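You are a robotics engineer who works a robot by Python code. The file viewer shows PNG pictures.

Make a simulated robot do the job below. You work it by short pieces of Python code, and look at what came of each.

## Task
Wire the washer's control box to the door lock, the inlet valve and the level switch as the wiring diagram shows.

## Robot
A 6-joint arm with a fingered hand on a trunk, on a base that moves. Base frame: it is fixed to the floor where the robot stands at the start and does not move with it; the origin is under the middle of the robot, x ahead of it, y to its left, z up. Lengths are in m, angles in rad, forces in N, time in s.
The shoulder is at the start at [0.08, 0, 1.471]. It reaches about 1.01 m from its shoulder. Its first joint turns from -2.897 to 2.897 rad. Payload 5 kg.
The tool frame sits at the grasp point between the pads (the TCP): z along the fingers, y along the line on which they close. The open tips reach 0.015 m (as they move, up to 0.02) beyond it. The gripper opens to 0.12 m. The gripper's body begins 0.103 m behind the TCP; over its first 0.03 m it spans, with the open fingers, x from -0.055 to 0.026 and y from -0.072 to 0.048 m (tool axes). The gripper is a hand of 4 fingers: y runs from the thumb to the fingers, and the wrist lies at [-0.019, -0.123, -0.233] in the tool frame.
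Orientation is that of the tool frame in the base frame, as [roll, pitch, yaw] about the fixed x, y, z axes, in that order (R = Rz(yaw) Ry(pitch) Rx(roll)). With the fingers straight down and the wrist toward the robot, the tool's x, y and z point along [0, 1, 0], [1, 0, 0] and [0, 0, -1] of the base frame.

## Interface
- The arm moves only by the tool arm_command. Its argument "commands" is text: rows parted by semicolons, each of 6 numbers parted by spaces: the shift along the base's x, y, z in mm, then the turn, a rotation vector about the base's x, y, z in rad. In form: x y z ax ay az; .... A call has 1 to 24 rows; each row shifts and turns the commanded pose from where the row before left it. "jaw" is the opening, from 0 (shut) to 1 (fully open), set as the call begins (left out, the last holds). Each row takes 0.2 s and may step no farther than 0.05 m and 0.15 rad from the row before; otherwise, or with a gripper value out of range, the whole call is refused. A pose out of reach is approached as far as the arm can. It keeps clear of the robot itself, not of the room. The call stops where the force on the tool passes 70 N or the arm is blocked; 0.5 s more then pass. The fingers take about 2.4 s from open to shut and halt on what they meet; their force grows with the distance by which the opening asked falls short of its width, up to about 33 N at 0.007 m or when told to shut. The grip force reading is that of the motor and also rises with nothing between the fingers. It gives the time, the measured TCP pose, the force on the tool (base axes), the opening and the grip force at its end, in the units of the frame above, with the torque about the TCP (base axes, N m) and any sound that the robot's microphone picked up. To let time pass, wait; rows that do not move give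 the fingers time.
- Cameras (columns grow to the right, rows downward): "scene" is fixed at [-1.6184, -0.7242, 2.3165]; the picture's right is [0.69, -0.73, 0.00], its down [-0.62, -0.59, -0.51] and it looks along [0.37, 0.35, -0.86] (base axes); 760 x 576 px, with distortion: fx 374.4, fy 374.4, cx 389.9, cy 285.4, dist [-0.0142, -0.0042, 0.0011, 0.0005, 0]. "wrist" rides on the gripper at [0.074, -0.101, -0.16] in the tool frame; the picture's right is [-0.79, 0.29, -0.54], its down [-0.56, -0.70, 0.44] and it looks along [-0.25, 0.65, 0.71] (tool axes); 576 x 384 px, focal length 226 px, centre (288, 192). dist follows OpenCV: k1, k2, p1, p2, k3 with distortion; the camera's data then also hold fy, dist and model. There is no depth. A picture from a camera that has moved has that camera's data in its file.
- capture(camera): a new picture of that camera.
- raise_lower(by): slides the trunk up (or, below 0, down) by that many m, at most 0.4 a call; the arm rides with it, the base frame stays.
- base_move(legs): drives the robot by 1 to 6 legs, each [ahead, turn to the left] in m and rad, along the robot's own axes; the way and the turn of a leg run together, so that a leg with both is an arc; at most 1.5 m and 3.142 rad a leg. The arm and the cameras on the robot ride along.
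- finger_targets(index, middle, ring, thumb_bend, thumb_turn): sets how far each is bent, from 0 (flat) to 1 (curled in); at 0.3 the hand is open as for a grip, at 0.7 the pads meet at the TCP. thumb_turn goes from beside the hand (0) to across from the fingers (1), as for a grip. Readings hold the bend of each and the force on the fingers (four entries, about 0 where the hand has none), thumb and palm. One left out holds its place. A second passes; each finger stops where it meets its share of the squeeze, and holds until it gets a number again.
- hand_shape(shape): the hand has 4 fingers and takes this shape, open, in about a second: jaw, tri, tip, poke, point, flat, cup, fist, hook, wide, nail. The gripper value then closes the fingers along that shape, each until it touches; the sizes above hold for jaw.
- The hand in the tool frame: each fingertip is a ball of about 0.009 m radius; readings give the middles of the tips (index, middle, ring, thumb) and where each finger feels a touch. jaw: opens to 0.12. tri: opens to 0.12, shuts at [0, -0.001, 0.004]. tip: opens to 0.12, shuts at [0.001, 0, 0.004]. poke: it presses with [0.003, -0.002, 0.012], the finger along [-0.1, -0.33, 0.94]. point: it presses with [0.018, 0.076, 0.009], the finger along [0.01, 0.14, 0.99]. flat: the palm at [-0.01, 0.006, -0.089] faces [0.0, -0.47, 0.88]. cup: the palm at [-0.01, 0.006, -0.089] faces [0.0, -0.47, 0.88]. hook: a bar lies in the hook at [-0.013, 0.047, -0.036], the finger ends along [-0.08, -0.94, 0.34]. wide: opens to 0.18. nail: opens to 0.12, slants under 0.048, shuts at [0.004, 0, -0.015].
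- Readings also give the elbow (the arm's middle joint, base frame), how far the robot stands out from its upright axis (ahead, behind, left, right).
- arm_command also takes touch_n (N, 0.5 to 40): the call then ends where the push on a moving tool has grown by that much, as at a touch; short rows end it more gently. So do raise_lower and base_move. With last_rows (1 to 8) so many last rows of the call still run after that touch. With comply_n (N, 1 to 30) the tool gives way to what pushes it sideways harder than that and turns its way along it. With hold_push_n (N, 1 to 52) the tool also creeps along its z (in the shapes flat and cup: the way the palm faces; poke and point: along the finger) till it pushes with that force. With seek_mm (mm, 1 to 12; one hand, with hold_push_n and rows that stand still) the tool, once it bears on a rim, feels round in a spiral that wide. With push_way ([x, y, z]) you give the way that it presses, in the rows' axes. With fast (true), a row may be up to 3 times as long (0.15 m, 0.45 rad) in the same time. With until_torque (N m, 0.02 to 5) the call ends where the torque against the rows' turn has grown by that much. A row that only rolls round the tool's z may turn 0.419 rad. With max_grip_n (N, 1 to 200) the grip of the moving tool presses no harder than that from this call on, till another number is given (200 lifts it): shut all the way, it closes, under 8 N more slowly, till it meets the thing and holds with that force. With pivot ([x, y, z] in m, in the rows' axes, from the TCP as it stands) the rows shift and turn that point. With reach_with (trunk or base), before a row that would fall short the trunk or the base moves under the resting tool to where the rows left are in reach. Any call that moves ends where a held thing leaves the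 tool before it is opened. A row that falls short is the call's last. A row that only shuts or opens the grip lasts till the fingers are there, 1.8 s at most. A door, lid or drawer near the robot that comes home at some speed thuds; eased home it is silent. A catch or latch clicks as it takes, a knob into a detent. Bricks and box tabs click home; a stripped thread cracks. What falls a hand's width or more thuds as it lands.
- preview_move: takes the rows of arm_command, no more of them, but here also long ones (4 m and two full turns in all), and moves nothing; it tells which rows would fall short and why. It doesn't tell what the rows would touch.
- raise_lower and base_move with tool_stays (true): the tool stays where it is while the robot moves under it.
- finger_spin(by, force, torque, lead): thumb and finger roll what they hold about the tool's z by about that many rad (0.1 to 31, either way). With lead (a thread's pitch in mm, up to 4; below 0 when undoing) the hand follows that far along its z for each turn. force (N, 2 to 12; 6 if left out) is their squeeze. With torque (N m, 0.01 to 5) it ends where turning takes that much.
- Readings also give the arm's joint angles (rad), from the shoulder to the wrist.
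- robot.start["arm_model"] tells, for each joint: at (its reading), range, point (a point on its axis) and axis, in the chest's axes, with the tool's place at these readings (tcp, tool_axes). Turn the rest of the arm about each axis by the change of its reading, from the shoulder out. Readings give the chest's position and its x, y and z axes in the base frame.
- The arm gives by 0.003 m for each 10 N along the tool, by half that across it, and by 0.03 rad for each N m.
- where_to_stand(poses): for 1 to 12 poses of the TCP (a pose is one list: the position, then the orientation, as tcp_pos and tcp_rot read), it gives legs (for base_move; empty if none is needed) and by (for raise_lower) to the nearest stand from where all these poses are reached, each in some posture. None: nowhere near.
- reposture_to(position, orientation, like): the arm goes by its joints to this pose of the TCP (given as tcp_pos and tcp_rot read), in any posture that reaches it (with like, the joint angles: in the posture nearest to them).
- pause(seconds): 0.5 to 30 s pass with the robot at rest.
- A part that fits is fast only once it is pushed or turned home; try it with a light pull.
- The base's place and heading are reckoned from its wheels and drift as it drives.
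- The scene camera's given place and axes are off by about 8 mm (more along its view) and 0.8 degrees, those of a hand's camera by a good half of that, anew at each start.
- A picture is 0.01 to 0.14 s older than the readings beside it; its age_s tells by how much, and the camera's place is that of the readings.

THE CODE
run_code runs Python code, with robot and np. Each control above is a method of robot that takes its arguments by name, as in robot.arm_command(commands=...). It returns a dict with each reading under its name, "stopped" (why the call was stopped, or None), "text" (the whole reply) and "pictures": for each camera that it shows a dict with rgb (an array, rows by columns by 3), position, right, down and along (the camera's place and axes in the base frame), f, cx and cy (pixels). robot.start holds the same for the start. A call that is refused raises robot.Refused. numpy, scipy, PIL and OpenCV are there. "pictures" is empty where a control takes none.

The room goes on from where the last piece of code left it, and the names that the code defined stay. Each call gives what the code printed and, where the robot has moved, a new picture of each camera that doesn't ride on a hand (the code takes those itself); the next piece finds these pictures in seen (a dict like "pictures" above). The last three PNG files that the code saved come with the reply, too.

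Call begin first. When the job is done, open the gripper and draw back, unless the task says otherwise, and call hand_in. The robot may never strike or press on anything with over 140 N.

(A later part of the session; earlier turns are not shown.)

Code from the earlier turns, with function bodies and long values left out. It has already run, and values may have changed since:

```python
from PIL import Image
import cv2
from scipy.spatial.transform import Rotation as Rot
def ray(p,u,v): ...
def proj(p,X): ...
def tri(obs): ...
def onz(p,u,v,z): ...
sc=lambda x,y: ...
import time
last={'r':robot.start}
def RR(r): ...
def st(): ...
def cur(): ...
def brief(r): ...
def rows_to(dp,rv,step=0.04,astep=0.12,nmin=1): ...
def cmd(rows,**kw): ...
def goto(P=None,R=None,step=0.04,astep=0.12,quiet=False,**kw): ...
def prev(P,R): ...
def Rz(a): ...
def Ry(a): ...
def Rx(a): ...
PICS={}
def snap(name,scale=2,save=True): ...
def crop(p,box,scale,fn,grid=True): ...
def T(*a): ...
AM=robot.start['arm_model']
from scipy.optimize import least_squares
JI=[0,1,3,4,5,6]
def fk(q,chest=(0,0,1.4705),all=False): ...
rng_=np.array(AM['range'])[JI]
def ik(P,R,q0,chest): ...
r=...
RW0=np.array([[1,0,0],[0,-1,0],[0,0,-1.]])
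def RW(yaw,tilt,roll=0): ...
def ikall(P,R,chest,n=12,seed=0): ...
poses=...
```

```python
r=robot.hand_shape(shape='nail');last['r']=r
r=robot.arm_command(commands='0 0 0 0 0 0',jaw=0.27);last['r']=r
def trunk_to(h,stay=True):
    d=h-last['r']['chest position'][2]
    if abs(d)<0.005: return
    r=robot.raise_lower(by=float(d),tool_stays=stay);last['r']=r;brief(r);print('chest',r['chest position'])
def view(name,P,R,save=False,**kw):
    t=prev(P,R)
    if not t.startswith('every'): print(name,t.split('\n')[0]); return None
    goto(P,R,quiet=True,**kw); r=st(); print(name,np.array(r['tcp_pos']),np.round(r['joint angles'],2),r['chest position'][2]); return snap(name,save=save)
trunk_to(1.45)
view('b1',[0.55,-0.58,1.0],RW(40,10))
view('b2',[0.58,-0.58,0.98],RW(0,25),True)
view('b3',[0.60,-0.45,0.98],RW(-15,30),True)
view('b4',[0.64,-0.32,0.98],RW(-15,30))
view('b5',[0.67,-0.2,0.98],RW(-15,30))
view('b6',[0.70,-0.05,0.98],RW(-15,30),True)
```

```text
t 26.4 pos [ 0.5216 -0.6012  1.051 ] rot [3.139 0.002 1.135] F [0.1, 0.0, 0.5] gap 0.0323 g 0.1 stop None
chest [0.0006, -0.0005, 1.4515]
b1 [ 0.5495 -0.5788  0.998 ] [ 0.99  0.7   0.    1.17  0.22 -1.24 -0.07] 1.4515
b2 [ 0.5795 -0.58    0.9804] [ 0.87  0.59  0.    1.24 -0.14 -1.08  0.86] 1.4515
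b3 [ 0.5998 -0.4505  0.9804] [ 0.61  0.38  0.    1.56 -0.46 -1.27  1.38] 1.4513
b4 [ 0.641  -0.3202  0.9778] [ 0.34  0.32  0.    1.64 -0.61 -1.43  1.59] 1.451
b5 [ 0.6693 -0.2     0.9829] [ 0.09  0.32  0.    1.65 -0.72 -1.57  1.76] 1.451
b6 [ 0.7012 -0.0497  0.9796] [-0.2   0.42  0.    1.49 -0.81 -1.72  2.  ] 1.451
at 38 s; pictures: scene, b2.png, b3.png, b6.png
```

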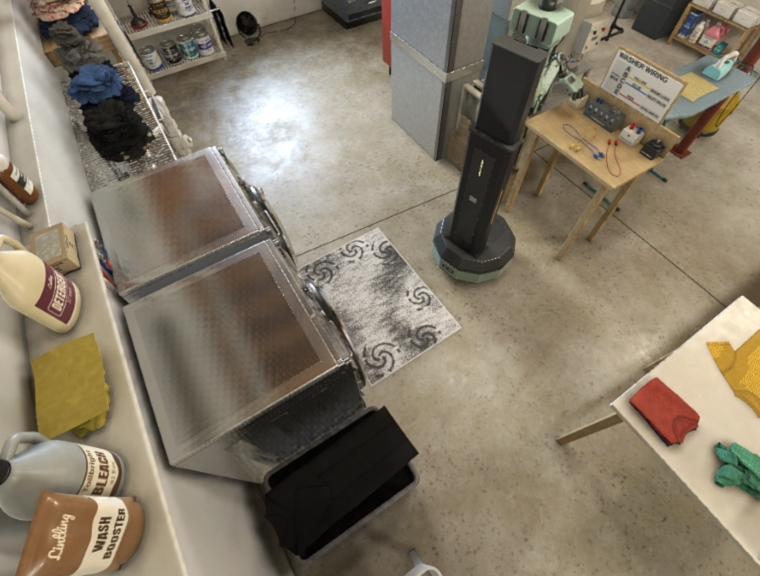

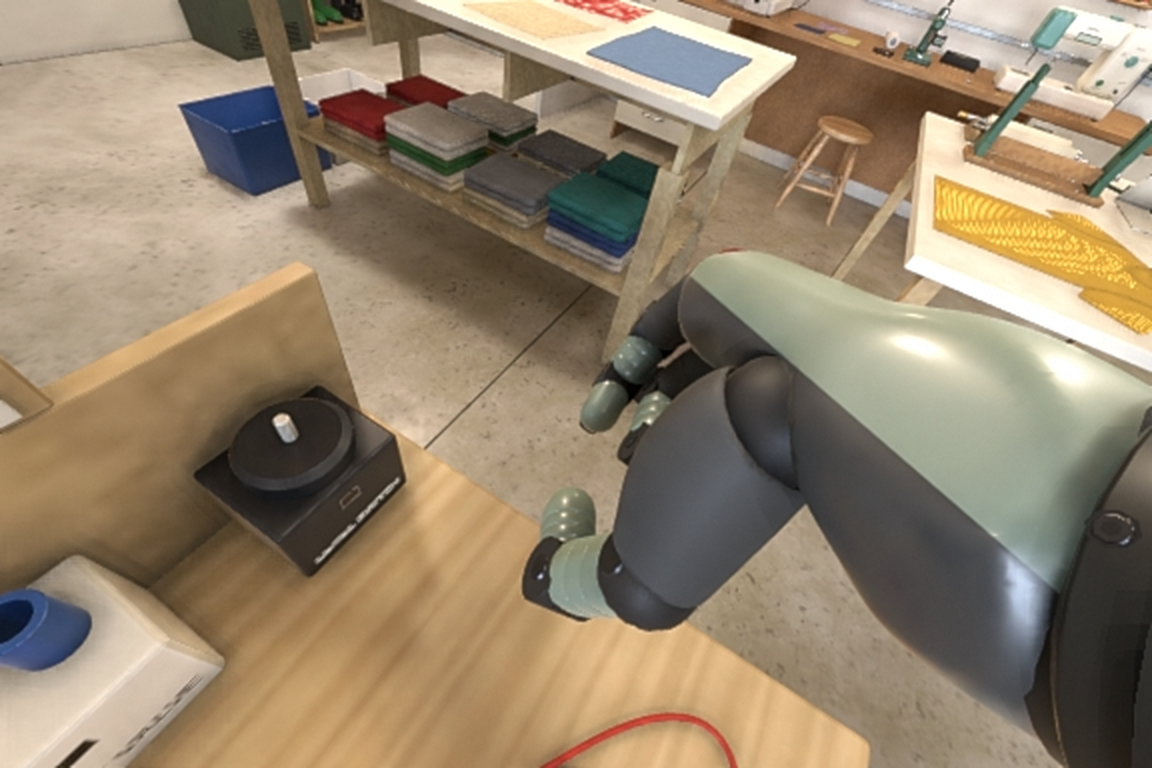

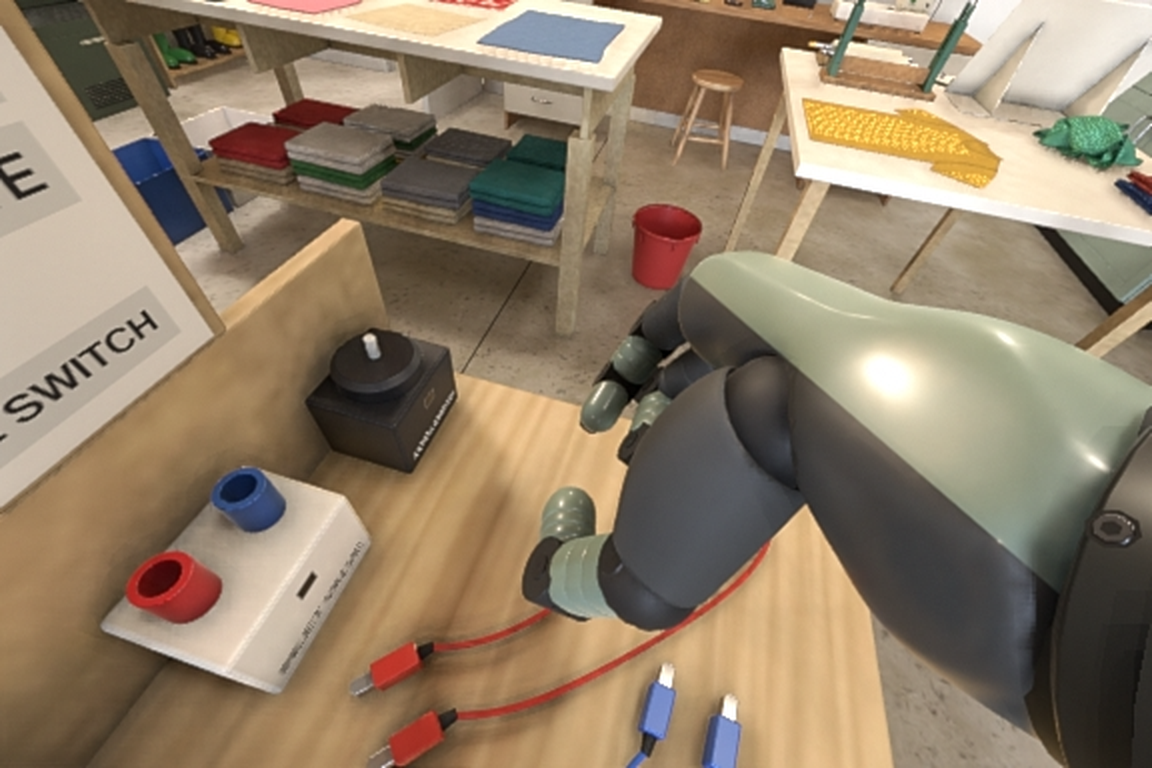

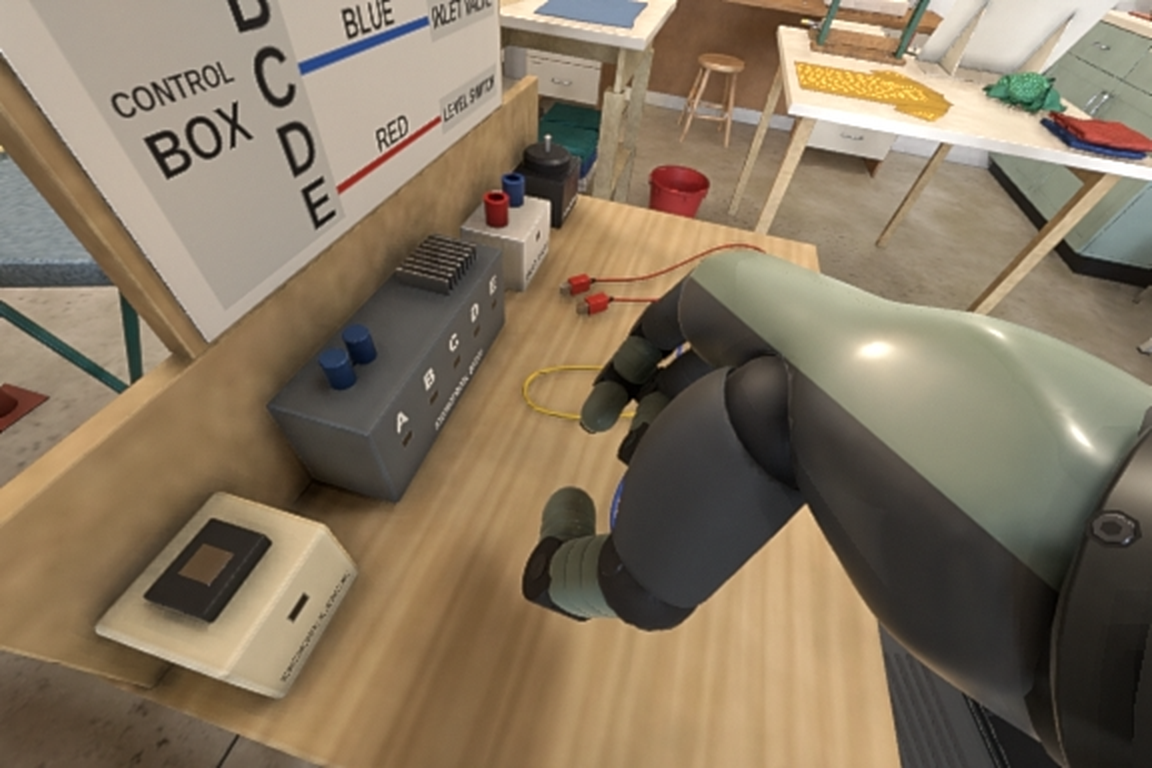

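```python
trunk_to(1.40)
view('b7',[0.75,0.02,0.90],RW(-15,40),True)
view('b8',[0.71,-0.16,0.90],RW(-15,40),True)
view('b9',[0.68,-0.29,0.90],RW(-15,40))
view('b10',[0.65,-0.42,0.90],RW(-15,40))
view('b11',[0.61,-0.57,0.90],RW(-10,40))
view('b12',[0.60,-0.62,0.92],RW(50,10,0))
view('b13',[0.65,-0.48,0.92],RW(60,0,0),True)
view('b14',[0.69,-0.30,0.92],RW(70,0,0))
view('b15',[0.74,-0.12,0.92],RW(70,0,0))
view('b16',[0.76,-0.03,0.92],RW(80,-5,0))
```

```text
t 39.2 pos [ 0.7013 -0.0493  0.9803] rot [ 3.141 -0.521 -0.258] F [0.6, -0.1, -1.0] gap 0.0323 g 0.2 stop None
chest [0.0001, 0.0001, 1.4006]
b7 [0.7472 0.0205 0.8981] [-0.32  0.5   0.    1.19 -0.9  -1.56  2.35] 1.4007
b8 [ 0.7117 -0.1584  0.9019] [-0.    0.32  0.    1.49 -0.82 -1.38  2.06] 1.4007
b9 [ 0.6794 -0.2926  0.8996] [ 0.27  0.28  0.    1.53 -0.7  -1.2   1.85] 1.4007
b10 [ 0.6516 -0.4201  0.899 ] [ 0.53  0.35  0.    1.44 -0.54 -1.05  1.64] 1.4008
b11 [ 0.6099 -0.5689  0.9008] [ 0.82  0.5   0.    1.2  -0.24 -0.81  1.24] 1.4009
b12 [ 0.5992 -0.6189  0.9184] [ 0.99  1.03  0.    0.42  0.4  -0.89 -0.39] 1.4012
b13 [ 0.6501 -0.4823  0.9206] [ 0.77  0.7   0.    1.1   0.16 -1.18 -0.26] 1.4012
b14 [ 0.6899 -0.3006  0.9213] [ 0.52  0.5   0.    1.45  0.1  -1.31 -0.16] 1.4004
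b15 [ 0.7399 -0.1167  0.9195] [ 0.17  0.47  0.    1.51 -0.1  -1.34  0.16] 1.4005
b16 [ 0.7611 -0.0314  0.9209] [ 0.02  0.5   0.    1.45 -0.17 -1.33  0.12] 1.4008
at 59 s; pictures: scene, b7.png, b8.png, b13.png
```

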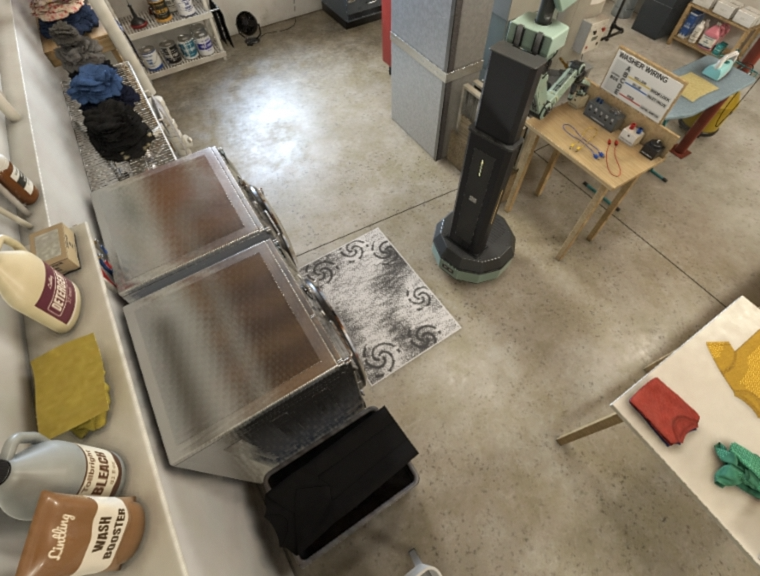

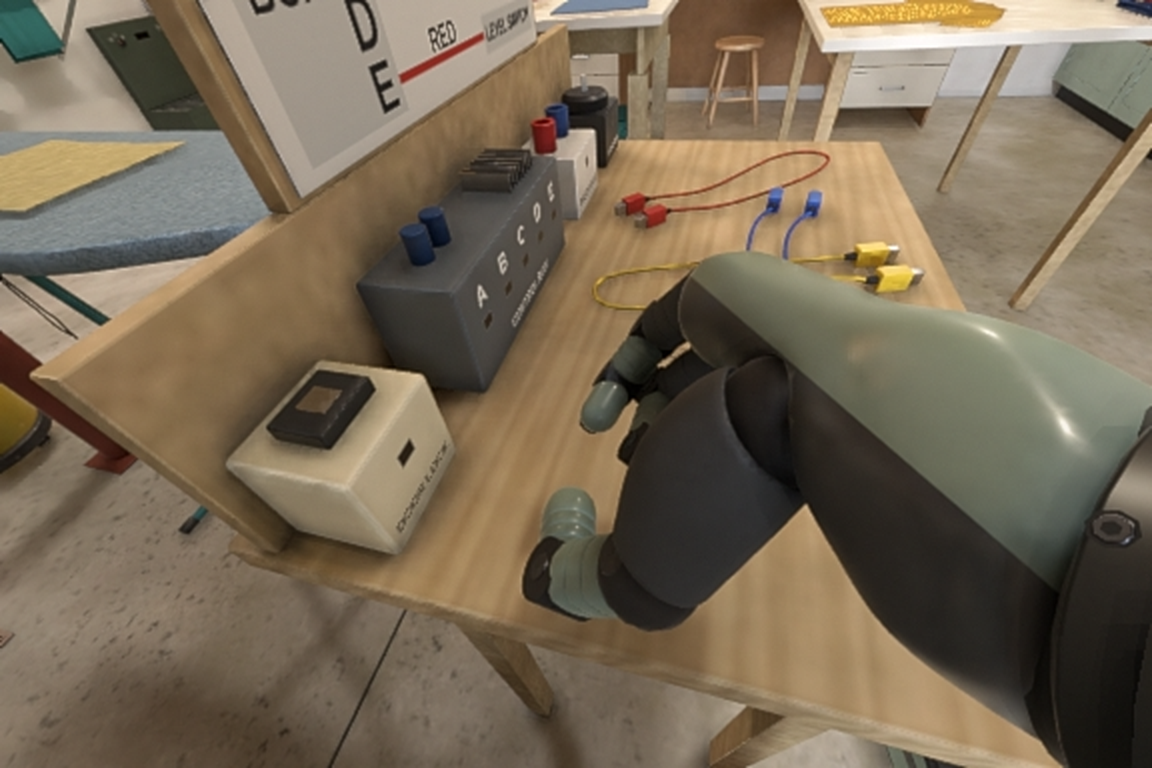

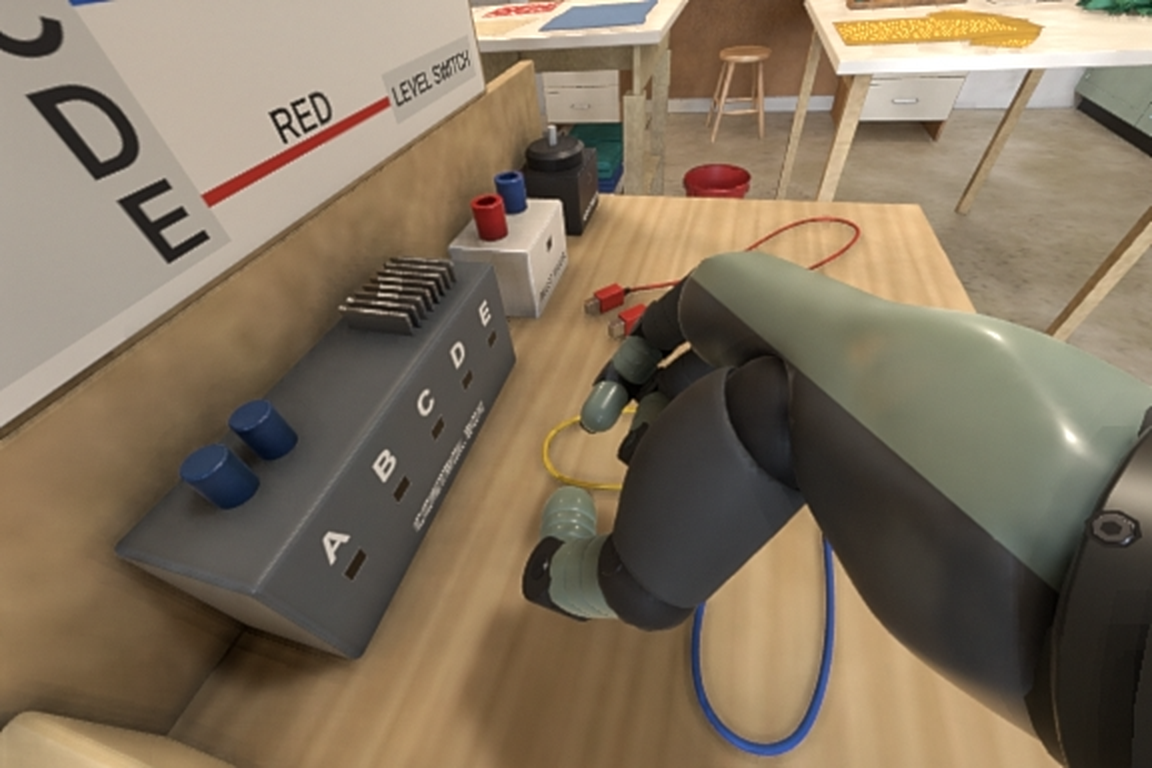

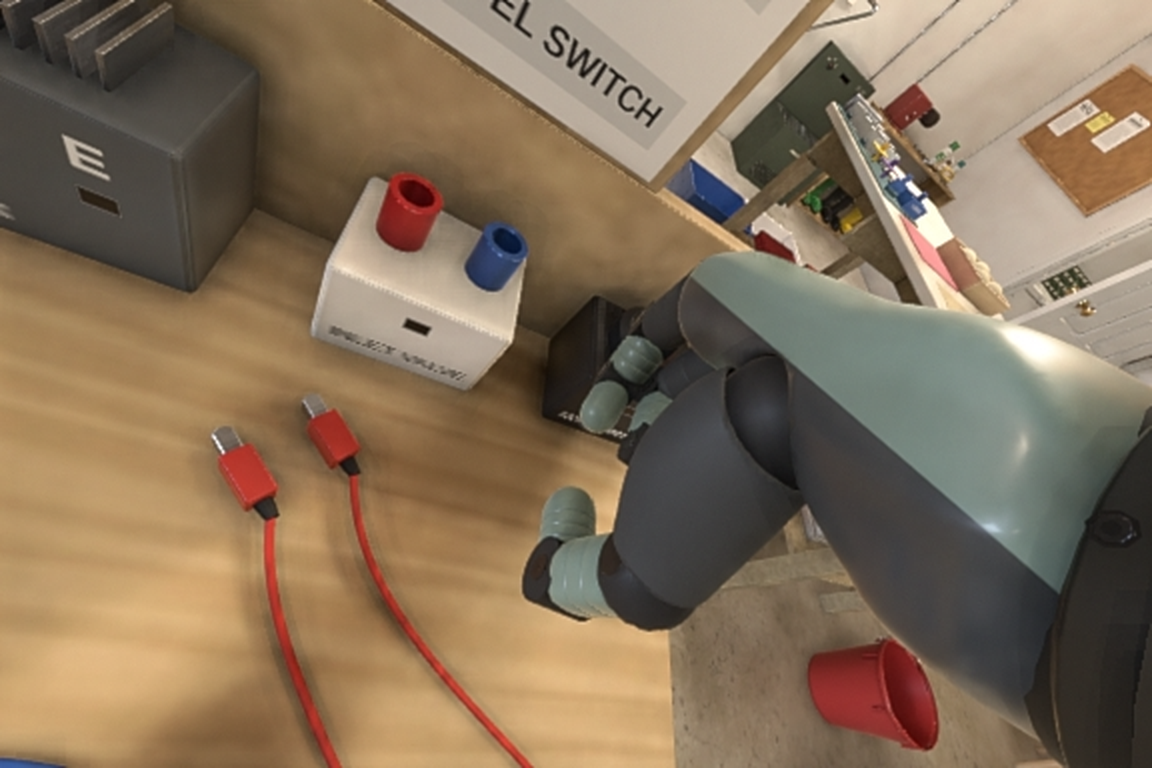

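```python
import itertools, scipy.sparse as sp
mask=np.full((768,1152),255,np.uint8)
cv2.fillPoly(mask,[np.array([(1152,370),(1000,295),(880,280),(740,235),(670,265),(560,340),(560,440),(510,480),(460,640),(500,690),(680,650),(810,540),(880,650),(1040,768),(1152,768)])],0)
sift=cv2.SIFT_create(nfeatures=3000,contrastThreshold=0.015,enable_precise_upscale=True)
FE={}
def feats(n):
    if n not in FE:
        g=cv2.resize(cv2.cvtColor(PICS[n]['rgb'],cv2.COLOR_RGB2GRAY),None,fx=2,fy=2,interpolation=cv2.INTER_CUBIC)
        k,d=sift.detectAndCompute(g,mask)
        d=np.sqrt(d/(d.sum(1,keepdims=True)+1e-9)).astype(np.float32)
        FE[n]=(np.array([x.pt for x in k])/2-.25,d)
    return FE[n]
def camR(p):
    M=np.array([p['right'],p['down'],p['along']]).T
    u,_,vt=np.linalg.svd(M);return u@vt
def rays(p,uv):
    d=np.c_[(uv[:,0]-p['cx'])/p['f'],(uv[:,1]-p['cy'])/p['f'],np.ones(len(uv))]@camR(p).T
    return d/np.linalg.norm(d,axis=1,keepdims=True)
def tracks_for(names):
    par={}
    def find(a):
        while par.setdefault(a,a)!=a: par[a]=par[par[a]];a=par[a]
        return a
    bf=cv2.BFMatcher()
    for a,b in itertools.combinations(names,2):
        (ka,da),(kb,db)=feats(a),feats(b)
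        m=[x for x,y in bf.knnMatch(da,db,k=2) if x.distance<0.72*y.distance]
        if len(m)<5: continue
        ia=np.array([x.queryIdx for x in m]);ib=np.array([x.trainIdx for x in m])
        ra,rb=rays(PICS[a],ka[ia]),rays(PICS[b],kb[ib])
        t=PICS[b]['position']-PICS[a]['position'];t=t/np.linalg.norm(t)
        n=np.cross(t,ra);n/=np.linalg.norm(n,axis=1,keepdims=True)
        e=np.abs((n*rb).sum(1))
        for i,j in zip(ia[e<0.03],ib[e<0.03]): par[find((a,i))]=find((b,j))
    G={}
    for k in list(par): G.setdefault(find(k),[]).append(k)
    out=[]
    for g in G.values():
        if len(set(x[0] for x in g))!=len(g) or len(g)<2: continue
        obs=[(n,FE[n][0][i]) for n,i in g]
        X,e=tri([(PICS[n],*uv) for n,uv in obs])
        dep=[(X-PICS[n]['position'])@PICS[n]['along'] for n,_ in obs]
        if min(dep)<0.08 or max(dep)>8: continue
        if max(np.linalg.norm(proj(PICS[n],X)-uv) for n,uv in obs)>7: continue
        out.append((X,obs))
    return out
names=['a1','a2','a3']+['b%d'%i for i in range(1,17)]
t0=time.time();TR=tracks_for(names);print(len(TR),sum(len(o)>2 for _,o in TR),time.time()-t0)
print('near',sum(np.linalg.norm(X[:2]-[.7,-.3])<.5 and X[2]>.78 for X,o in TR))
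for n in ['b12','b14','b15']: Image.fromarray(PICS[n]['rgb']).resize((1152,768),Image.LANCZOS).save(n+'.png')
```

```text
2940 893 44.63530993461609
near 981
at 59 s; pictures: b12.png, b14.png, b15.png
```

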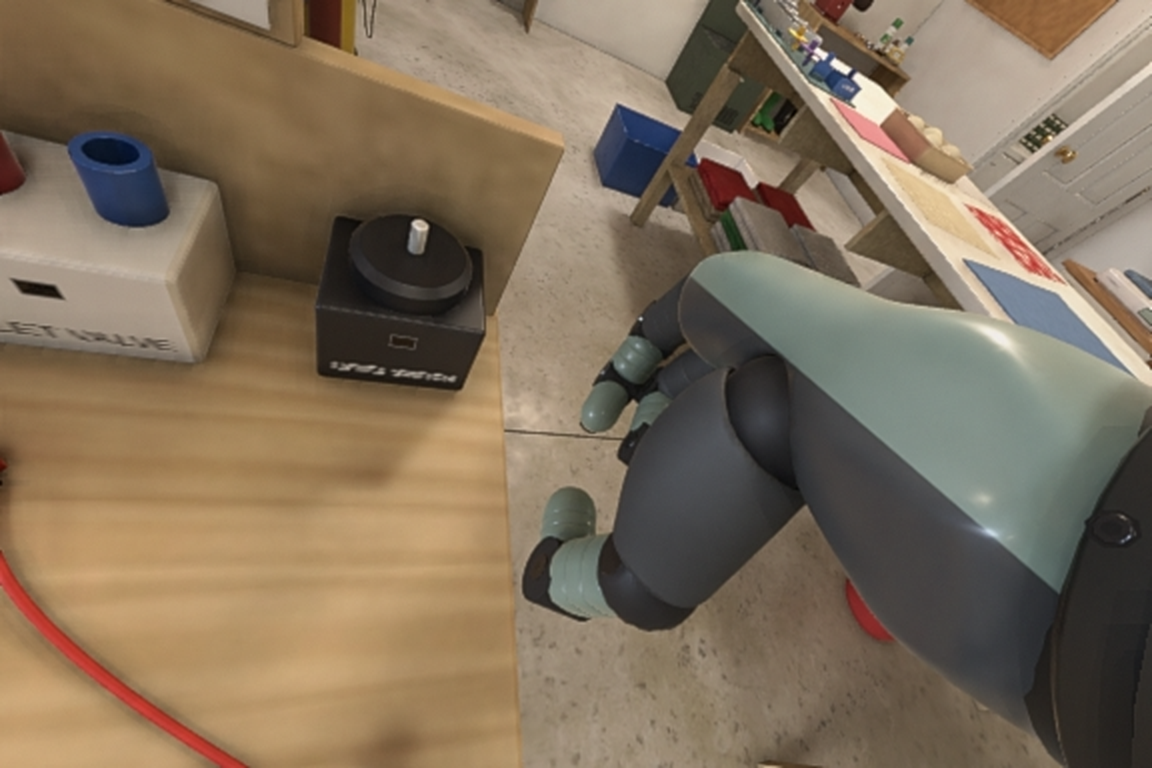

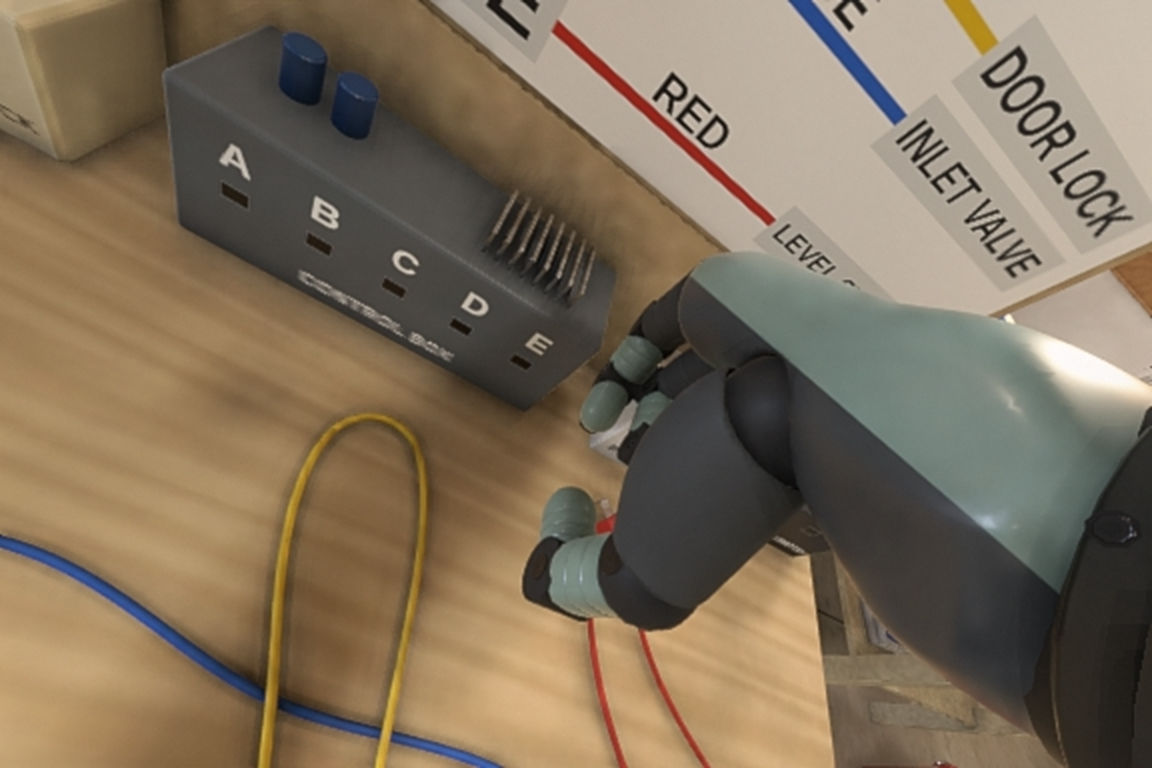

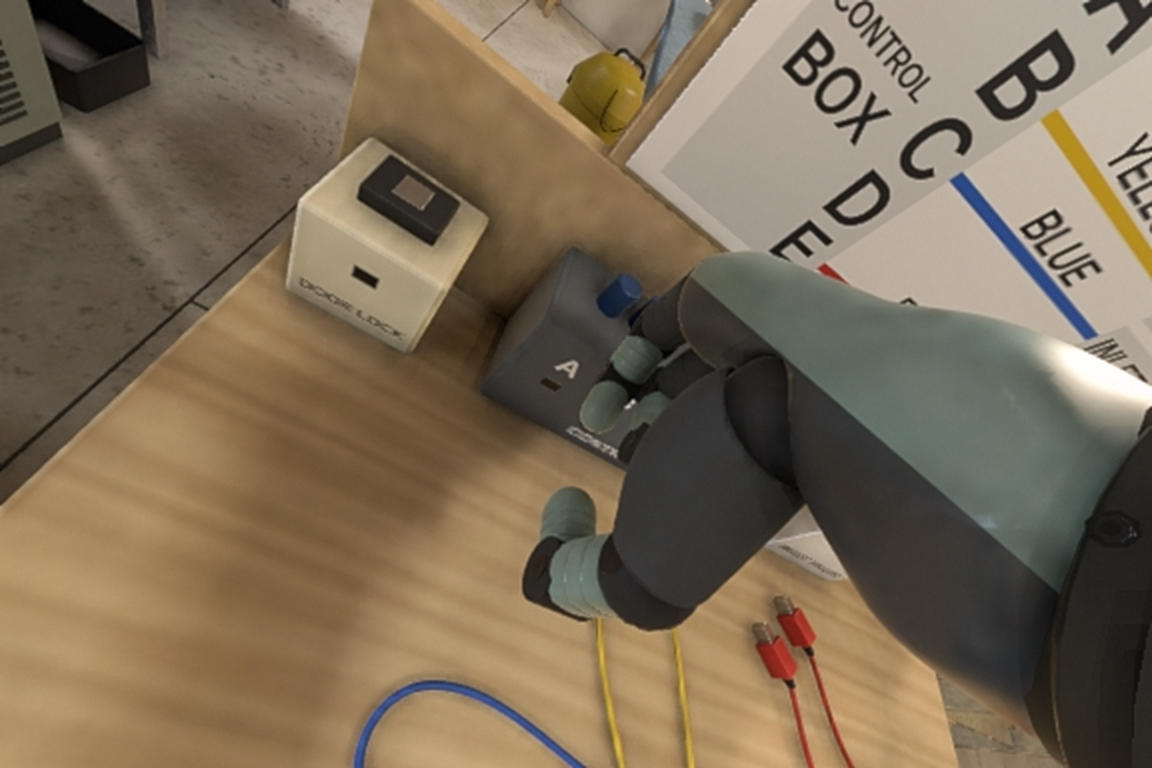

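```python
import scipy.sparse.linalg as spl
def BA(TR,names,g0=None,iters=12,sp_pos=0.0005,sp_rot=0.002,gprior=None,verbose=True):
    vi={n:i for i,n in enumerate(names)};nv=len(names)
    X=np.array([t[0] for t in TR]);npt=len(X)
    ov=np.array([vi[n] for t in TR for n,_ in t[1]]);op=np.array([i for i,t in enumerate(TR) for _ in t[1]]);uv=np.array([u for t in TR for _,u in t[1]])
    C0=np.array([PICS[n].get('pos0',PICS[n]['position']) for n in names]);R0=np.array([PICS[n].get('R0',camR(PICS[n])) for n in names])
    g=np.zeros(8) if g0 is None else g0.copy();V=np.zeros((nv,6))
    gs=np.array([.005]*3+[.01]*3+[.3,.002]) if gprior is None else gprior
    gm=np.zeros(8) if gprior is None else g0.copy()
    def cams(g,V):
        R=R0@Rot.from_rotvec(V[:,3:]).as_matrix()@Rot.from_rotvec(g[3:6]).as_matrix()
        C=C0+V[:,:3]+R0@g[:3]
        return C,R
    def res(g,V,X):
        C,R=cams(g,V)
        d=np.einsum('nij,ni->nj',R[ov],X[op]-C[ov]);x=d[:,:2]/d[:,2:]
        x=x*(1+g[7]*(x**2).sum(1,keepdims=True))
        return (226.4+g[6])*x+[287.5,191.5]-uv
    no=len(uv);rows=np.arange(2*no)
    for it in range(iters):
        r=res(g,V,X);e=np.linalg.norm(r,axis=1);c=max(0.4,3*0.6**it)
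        w=np.repeat(1/np.sqrt(1+(e/c)**2)/0.3,2)
        I=[];Jc=[];D=[];h=1e-6
        for k in range(8):
            g2=g.copy();g2[k]+=h;I.append(rows);Jc.append(np.full(2*no,k));D.append((res(g2,V,X)-r).ravel()/h*w)
        for k in range(6):
            V2=V.copy();V2[:,k]+=h;I.append(rows);Jc.append(8+np.repeat(ov,2)*6+k);D.append((res(g,V2,X)-r).ravel()/h*w)
        for k in range(3):
            X2=X.copy();X2[:,k]+=h;I.append(rows);Jc.append(8+nv*6+np.repeat(op,2)*3+k);D.append((res(g,V,X2)-r).ravel()/h*w)
        N=8+nv*6+npt*3;nc=8+nv*6
        J=sp.csr_matrix((np.concatenate(D),(np.concatenate(I),np.concatenate(Jc))),shape=(2*no,N))
        pw=np.r_[1/gs**2,np.tile([1/sp_pos**2]*3+[1/sp_rot**2]*3,nv),np.full(npt*3,4.)]
        H=(J.T@J+sp.diags(pw)).tocsr();b=-J.T@(r.ravel()*w);b[:nc]-=pw[:nc]*np.r_[g-gm,V.ravel()]
        Hp=H[nc:,nc:].tobsr(blocksize=(3,3));Hi=sp.bsr_matrix((np.linalg.inv(Hp.data),Hp.indices,Hp.indptr))
        W=H[:nc,nc:];WH=W@Hi;S=H[:nc,:nc].toarray()-(WH@W.T).toarray()
        dc=np.linalg.solve(S,b[:nc]-WH@b[nc:]);dp=Hi@(b[nc:]-W.T@dc)
        g+=dc[:8];V+=dc[8:].reshape(-1,6);X+=dp.reshape(-1,3)
    e=np.linalg.norm(res(g,V,X),axis=1)
    if verbose: print('med',np.median(e),'g',g,'sd',np.sqrt(np.diag(np.linalg.inv(S))[:8]),'Vrms',V.std(0))
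    C,R=cams(g,V)
    return g,V,X,C,R
g,V,XB,CB,RB=BA(TR,names)
print(np.c_[V[:,:3]*1000,V[:,3:]*1000].round(1))
```

```text
med 0.13262401404882124 g [ 0.0001  0.001  -0.0029 -0.0068  0.0087 -0.0059  0.2591 -0.0004] sd [0.0003 0.0005 0.0014 0.0006 0.0006 0.0008 0.1475 0.0004] Vrms [0.0005 0.0004 0.0005 0.0008 0.0012 0.0009]
[[ 0.7 -0.5  0.4 -0.7 -0.1  1.4]
 [ 0.4 -0.2 -0.5  1.1 -3.2 -0.1]
 [-0.3 -0.  -0.5  1.7  0.3  0.4]
 [ 0.1  0.  -0.   0.8  1.5 -0.1]
 [-0.2  0.1 -0.5  0.2 -1.7  1.7]
 [ 0.  -0.2 -0.  -1.  -0.2 -0.7]
 [-0.3  0.4  0.3 -0.2  0.9  1. ]
 [-0.7  0.2  0.1 -1.1  0.5  1.1]
 [-0.3 -0.3 -0.4  0.2  0.6 -0.1]
 [ 0.6  0.5 -0.7 -1.3  1.8  1.3]
 [ 0.8 -0.3 -0.9 -0.7  0.5 -1. ]
 [ 0.6 -0.5  0.8 -0.6 -1.8 -0.3]
 [-0.4 -0.5 -0.5  0.1  0.3 -0.4]
 [ 0.   0.1  0.7  0.6 -0.1 -1.2]
 [ 0.7 -0.5  0.3  0.4 -0.2 -1.7]
 [-0.5  1.   0.7  0.1  1.  -0.4]
 [-0.8  0.2  0.4 -0.5 -0.7 -0.7]
 [-0.  -0.   0.5  0.6  0.9 -0.7]
 [-0.3  0.6 -0.1  0.   0.5  0.3]]
at 59 s; pictures: none, as the robot has not moved
```

```python
def setcam(p,C,R):
    if 'pos0' not in p: p['pos0']=np.array(p['position']);p['R0']=camR(p)
    p['position']=C;p['right'],p['down'],p['along']=R[:,0],R[:,1],R[:,2];p['cx'],p['cy'],p['f']=287.5,191.5,226.4+g[6]
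for i,n in enumerate(names): setcam(PICS[n],CB[i],RB[i])
def snap(name,scale=2,save=True):
    r=robot.capture(camera='wrist'); p=r['pictures']['wrist']
    if 'tcp_pos' in r: last['r']=r
    p['tcp'],p['R']=cur(); p['tips']=last['r'].get('fingertips')
    R0=camR(p);setcam(p,p['position']+R0@g[:3],R0@Rot.from_rotvec(g[3:6]).as_matrix())
    PICS[name]=p
    if save: Image.fromarray(p['rgb']).resize((576*scale,384*scale),Image.LANCZOS).save(name+'.png')
    return p
goto([0.66,-0.12,0.95],RW(90,5))
trunk_to(1.50)
view('b17',[0.55,-0.2,0.92],RW(140,15),True)
view('b18',[0.52,-0.33,0.92],RW(90,15),True)
view('b19',[0.50,-0.33,0.92],RW(30,15))
view('b20',[0.50,-0.30,0.92],RW(-40,15))
view('b21',[0.53,-0.33,0.92],RW(-75,15),True)
print(last['r']['text'])
```

```text
t 59.8 pos [ 0.6593 -0.12    0.9499] rot [ 3.137 -0.087  1.57 ] F [0.8, 0.2, 0.0] gap 0.0323 g 0.0 stop None
t 61.7 pos [ 0.6601 -0.1199  0.9489] rot [-3.14  -0.086  1.572] F [-0.3, -0.6, -0.2] gap 0.0323 g 0.1 stop None
chest [0.0003, 0.0004, 1.4971]
b17 [ 0.55   -0.1988  0.9219] [ 0.65  0.49  0.    1.15  0.68 -1.81 -1.33] 1.4971
b18 [ 0.5194 -0.3315  0.9203] [ 0.91  0.35  0.    1.37  0.64 -1.48 -0.8 ] 1.4971
b19 [ 0.4992 -0.3294  0.9212] [ 0.74  0.03  0.    1.8   0.02 -1.14  0.4 ] 1.4971
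b20 [ 0.5    -0.2996  0.9177] [ 0.34  0.21  0.    1.56 -0.7  -1.74  1.88] 1.4971
b21 [ 0.5304 -0.3303  0.9209] [ 0.38  0.57  0.    1.02 -0.6  -1.95  2.46] 1.4971
time: 74.7
tcp_pos: [0.5304, -0.3303, 0.9209]
tcp_rot: [3.141, -0.259, -1.311]
force: [0.1, -0.1, 0.7]
mean force: [-0.08, 0.3, 0.06]
ft_torque: [0.01, 0.03, -0.02]
finger_gap: 0.0323
grasp_force: 0.1
shape: nail
bend: [0.71, 0.93, 0.95, 0.48, 1.0]
finger forces: [0.0, 0.0, 0.0, 0.1, 0.0, 0.0]
fingertips: [[0.0027, 0.0246, -0.0147], [-0.011, -0.0041, -0.0558], [-0.0339, -0.0072, -0.0656], [0.0023, -0.0253, -0.017]]
joint angles: [0.384, 0.569, 0.0, 1.016, -0.604, -1.951, 2.461]
elbow: [0.313, -0.094, 1.175]
trunk travel left (down, up): [-0.779, 0.061]
robot x, y, heading: [0.0013, 0.0007, 0.003]
stands out: [0.693, 0.296, 0.338, 0.351]
chest position: [0.0006, 0.0001, 1.4971]
chest axes: [[1.0, 0.0, -0.0002], [0.0, 1.0, 0.0003], [0.0002, -0.0003, 1.0]]
at 75 s; pictures: scene, b17.png, b18.png, b21.png
```

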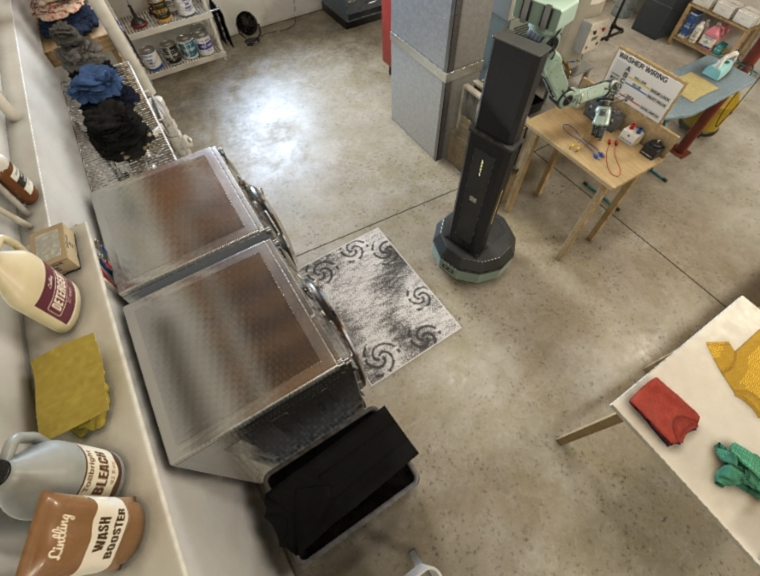

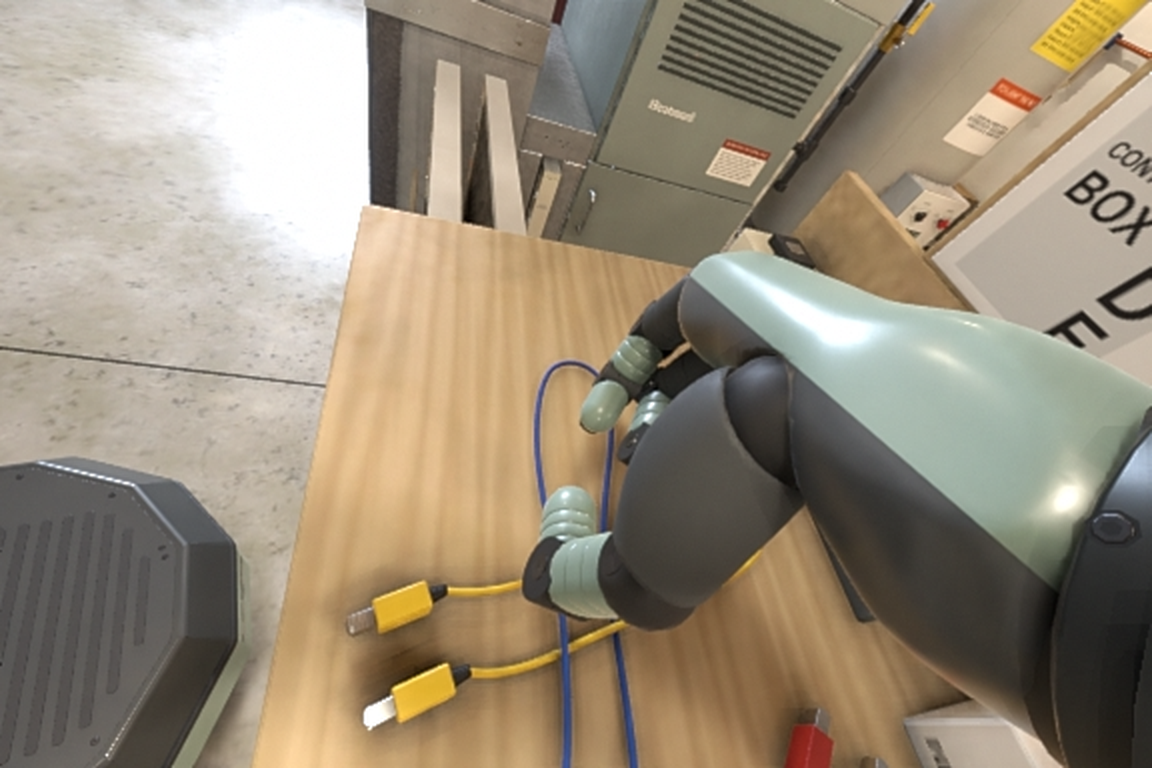

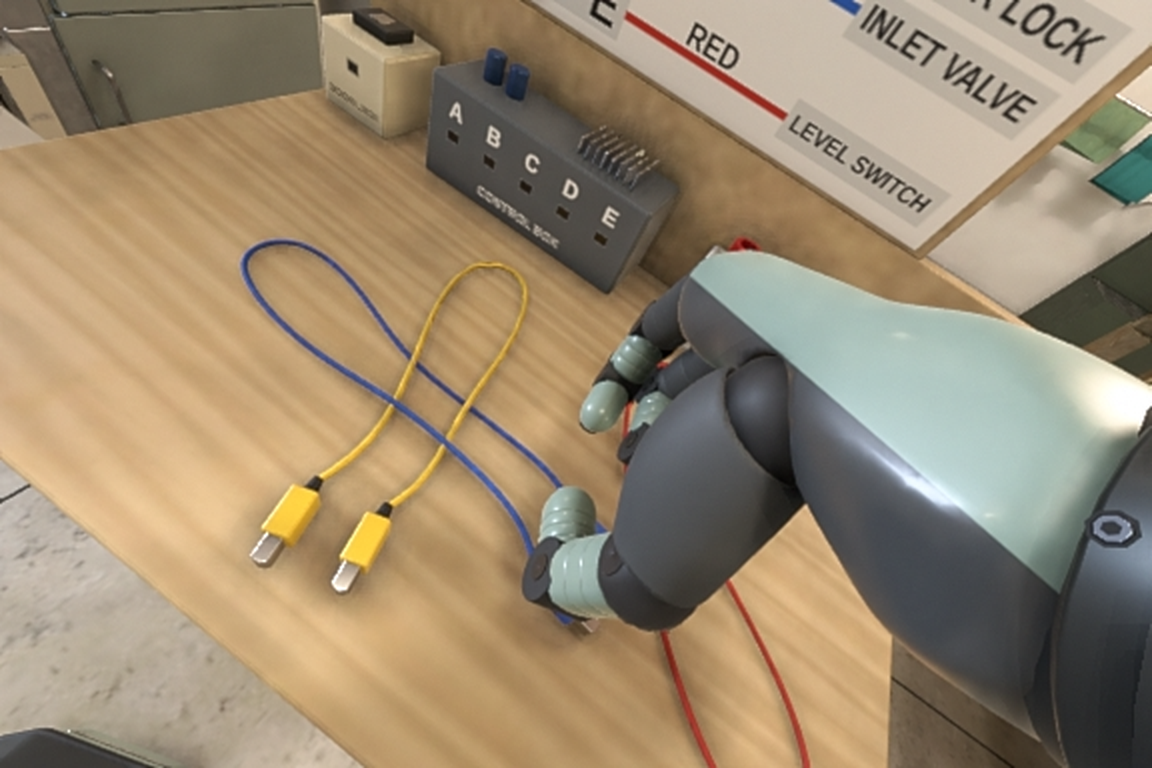

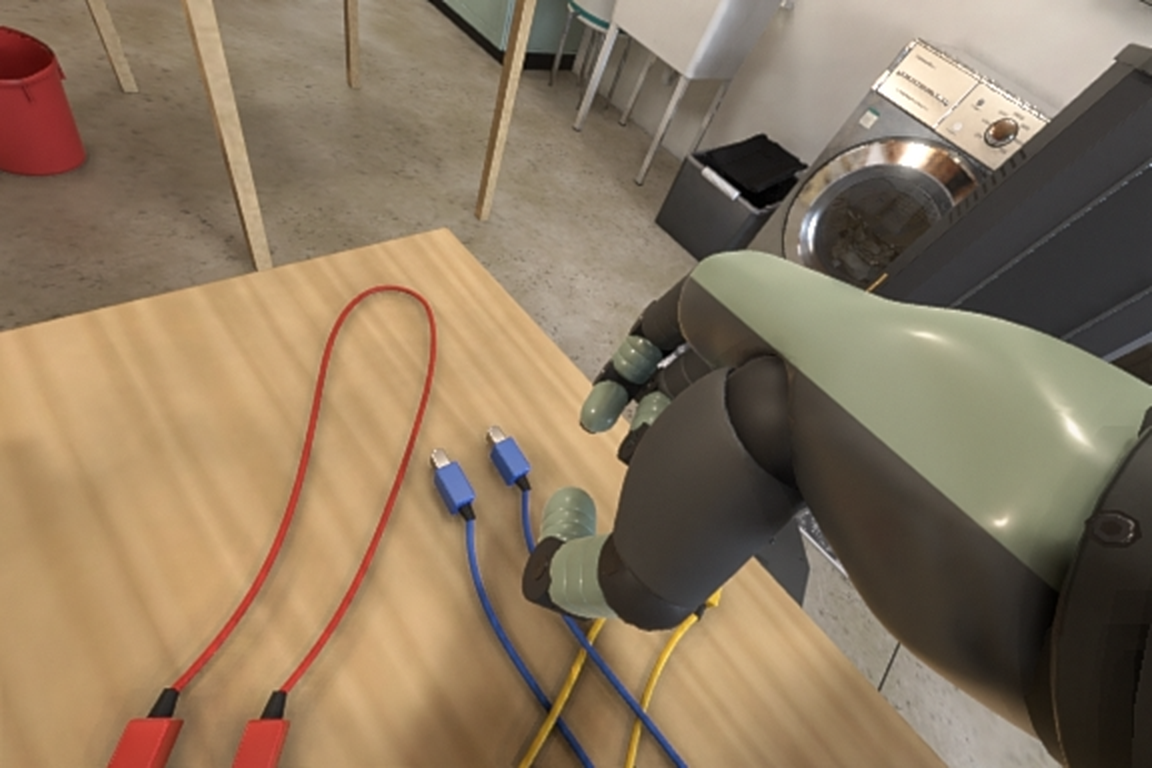

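```python
names=['a1','a2','a3']+['b%d'%i for i in range(1,22)]
TR=tracks_for(names)
g,V,XB,CB,RB=BA(TR,names,g0=g)
for i,n in enumerate(names): setcam(PICS[n],CB[i],RB[i])
def TT(*a):
    return tri([(PICS[a[i]],a[i+1][0]/2-.25,a[i+1][1]/2-.25) for i in range(0,len(a),2)])
S={}
S['A']=TT('b14',(235,196),'b8',(356,564),'b15',(550,385),'b18',(453,136))
S['B']=TT('b14',(319,244),'b8',(401,488),'b18',(489,161))
S['C']=TT('b14',(394,288),'b8',(437,428),'b18',(526,187))
S['E']=TT('b14',(521,362),'b8',(492,339),'b18',(600,238),'b13',(100,201))
S['lock']=TT('b15',(365,276),'b7',(406,452),'b6',(298,606),'b18',(353,68))
S['valve']=TT('b13',(417,326),'b12',(38,289),'b3',(307,585),'a3',(240,237))
S['level']=TT('b12',(403,342),'b2',(350,497),'a3',(425,327))
for k,v in S.items(): print(k,v)
```

```text
med 0.1381351212272216 g [ 0.0003  0.0006 -0.0041 -0.0068  0.0087 -0.0062  0.2445  0.0001] sd [0.0002 0.0003 0.0006 0.0005 0.0005 0.0007 0.1105 0.0003] Vrms [0.0005 0.0004 0.0005 0.0009 0.0011 0.001 ]
A (array([ 0.8148, -0.1312,  0.8701]), array([0.0004, 0.0003, 0.0003, 0.0005]))
B (array([ 0.8055, -0.172 ,  0.87  ]), array([0.0002, 0.0001, 0.0001]))
C (array([ 0.7963, -0.2132,  0.8693]), array([0.0002, 0.0001, 0.0002]))
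E (array([ 0.7762, -0.2944,  0.8696]), array([0.0003, 0.0004, 0.0005, 0.0003]))
lock (array([ 0.8439, -0.014 ,  0.8695]), array([0.0006, 0.0002, 0.0002, 0.0004]))
valve (array([ 0.7442, -0.4267,  0.8698]), array([0.0004, 0.0002, 0.0001, 0.0002]))
level (array([ 0.7099, -0.5734,  0.8676]), array([0.0003, 0.0003, 0.0005]))
at 75 s; pictures: none, as the robot has not moved
```

```python
from PIL import ImageDraw
YAW=-13.4
U=Rz(YAW)[:,0];VL=Rz(YAW)[:,1];Z=np.array([0,0,1.])
def rect(p,O,ex,ey,w,h,ppm=8,tick=5):
    # ex -> image right, ey -> image up ; w,h in mm
    if isinstance(p,str):p=PICS[p]
    xs=(np.arange(int(w*ppm))+.5-w*ppm/2)/ppm/1000;ys=-(np.arange(int(h*ppm))+.5-h*ppm/2)/ppm/1000
    G=np.array(O)+xs[None,:,None]*ex+ys[:,None,None]*ey-p['position']
    z=G@p['along'];mu=p['cx']+p['f']*(G@p['right'])/z;mv=p['cy']+p['f']*(G@p['down'])/z
    im=cv2.remap(p['rgb'],mu.astype(np.float32),mv.astype(np.float32),cv2.INTER_CUBIC)
    if tick:
        im=im.copy()
        for k in range(-40,41):
            for l in range(-40,41):
                x=int(w*ppm/2+k*tick*ppm);y=int(h*ppm/2+l*tick*ppm)
                if 0<=x<im.shape[1] and 0<=y<im.shape[0]:
                    s=2 if (k==0 or l==0) else 1
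                    im[max(0,y-s):y+s,max(0,x-s):x+s]=(0,255,0) if (k==0 or l==0) else (0,255,255)
    return im
def label(im,t):
    im=np.ascontiguousarray(im);cv2.putText(im,t,(3,14),cv2.FONT_HERSHEY_SIMPLEX,0.5,(255,0,255),1);return im
def sheet(rows,fn): Image.fromarray(np.vstack([np.hstack(r) for r in rows])).save(fn)
SK={k:v[0].copy() for k,v in S.items()}
for k in SK: SK[k]+=U*(0.8233-SK[k]@U)
vs={'B':['b14','b8','b18','a2'],'C':['b14','b8','b9','a2'],'E':['b14','b13','b9','b10'],'lock':['b15','b7','b16','b6'],'valve':['b13','b12','b10','b3'],'level':['b12','b11','b2','b1']}
sheet([[label(rect(n,SK[k],-VL,Z,32,20,9),k+' '+n) for n in v] for k,v in vs.items()],'c1.png')
rc=TT('b13',(247,475),'a3',(92,315),'b3',(416,738),'a2',(452,341));print(rc)
rd=TT('b13',(333,437),'a3',(166,305),'b3',(396,666),'a2',(490,335));print(rd)
for P,fn in ((rc[0],'c2.png'),):
    sheet([[label(rect(n,[P[0],P[1],z],Rz(8)[:,0],Rz(8)[:,1],64,40,6),n+' %.3f'%z) for n in ['b13','b3','a3']] for z in (0.826,0.829,0.832,0.835)],fn)
```

```text
(array([ 0.6706, -0.3611,  0.8304]), array([0.0001, 0.0006, 0.0002, 0.0007]))
(array([ 0.6914, -0.3945,  0.8318]), array([0.0005, 0.0004, 0.0003, 0.0008]))
at 75 s; pictures: c1.png, c2.png
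```

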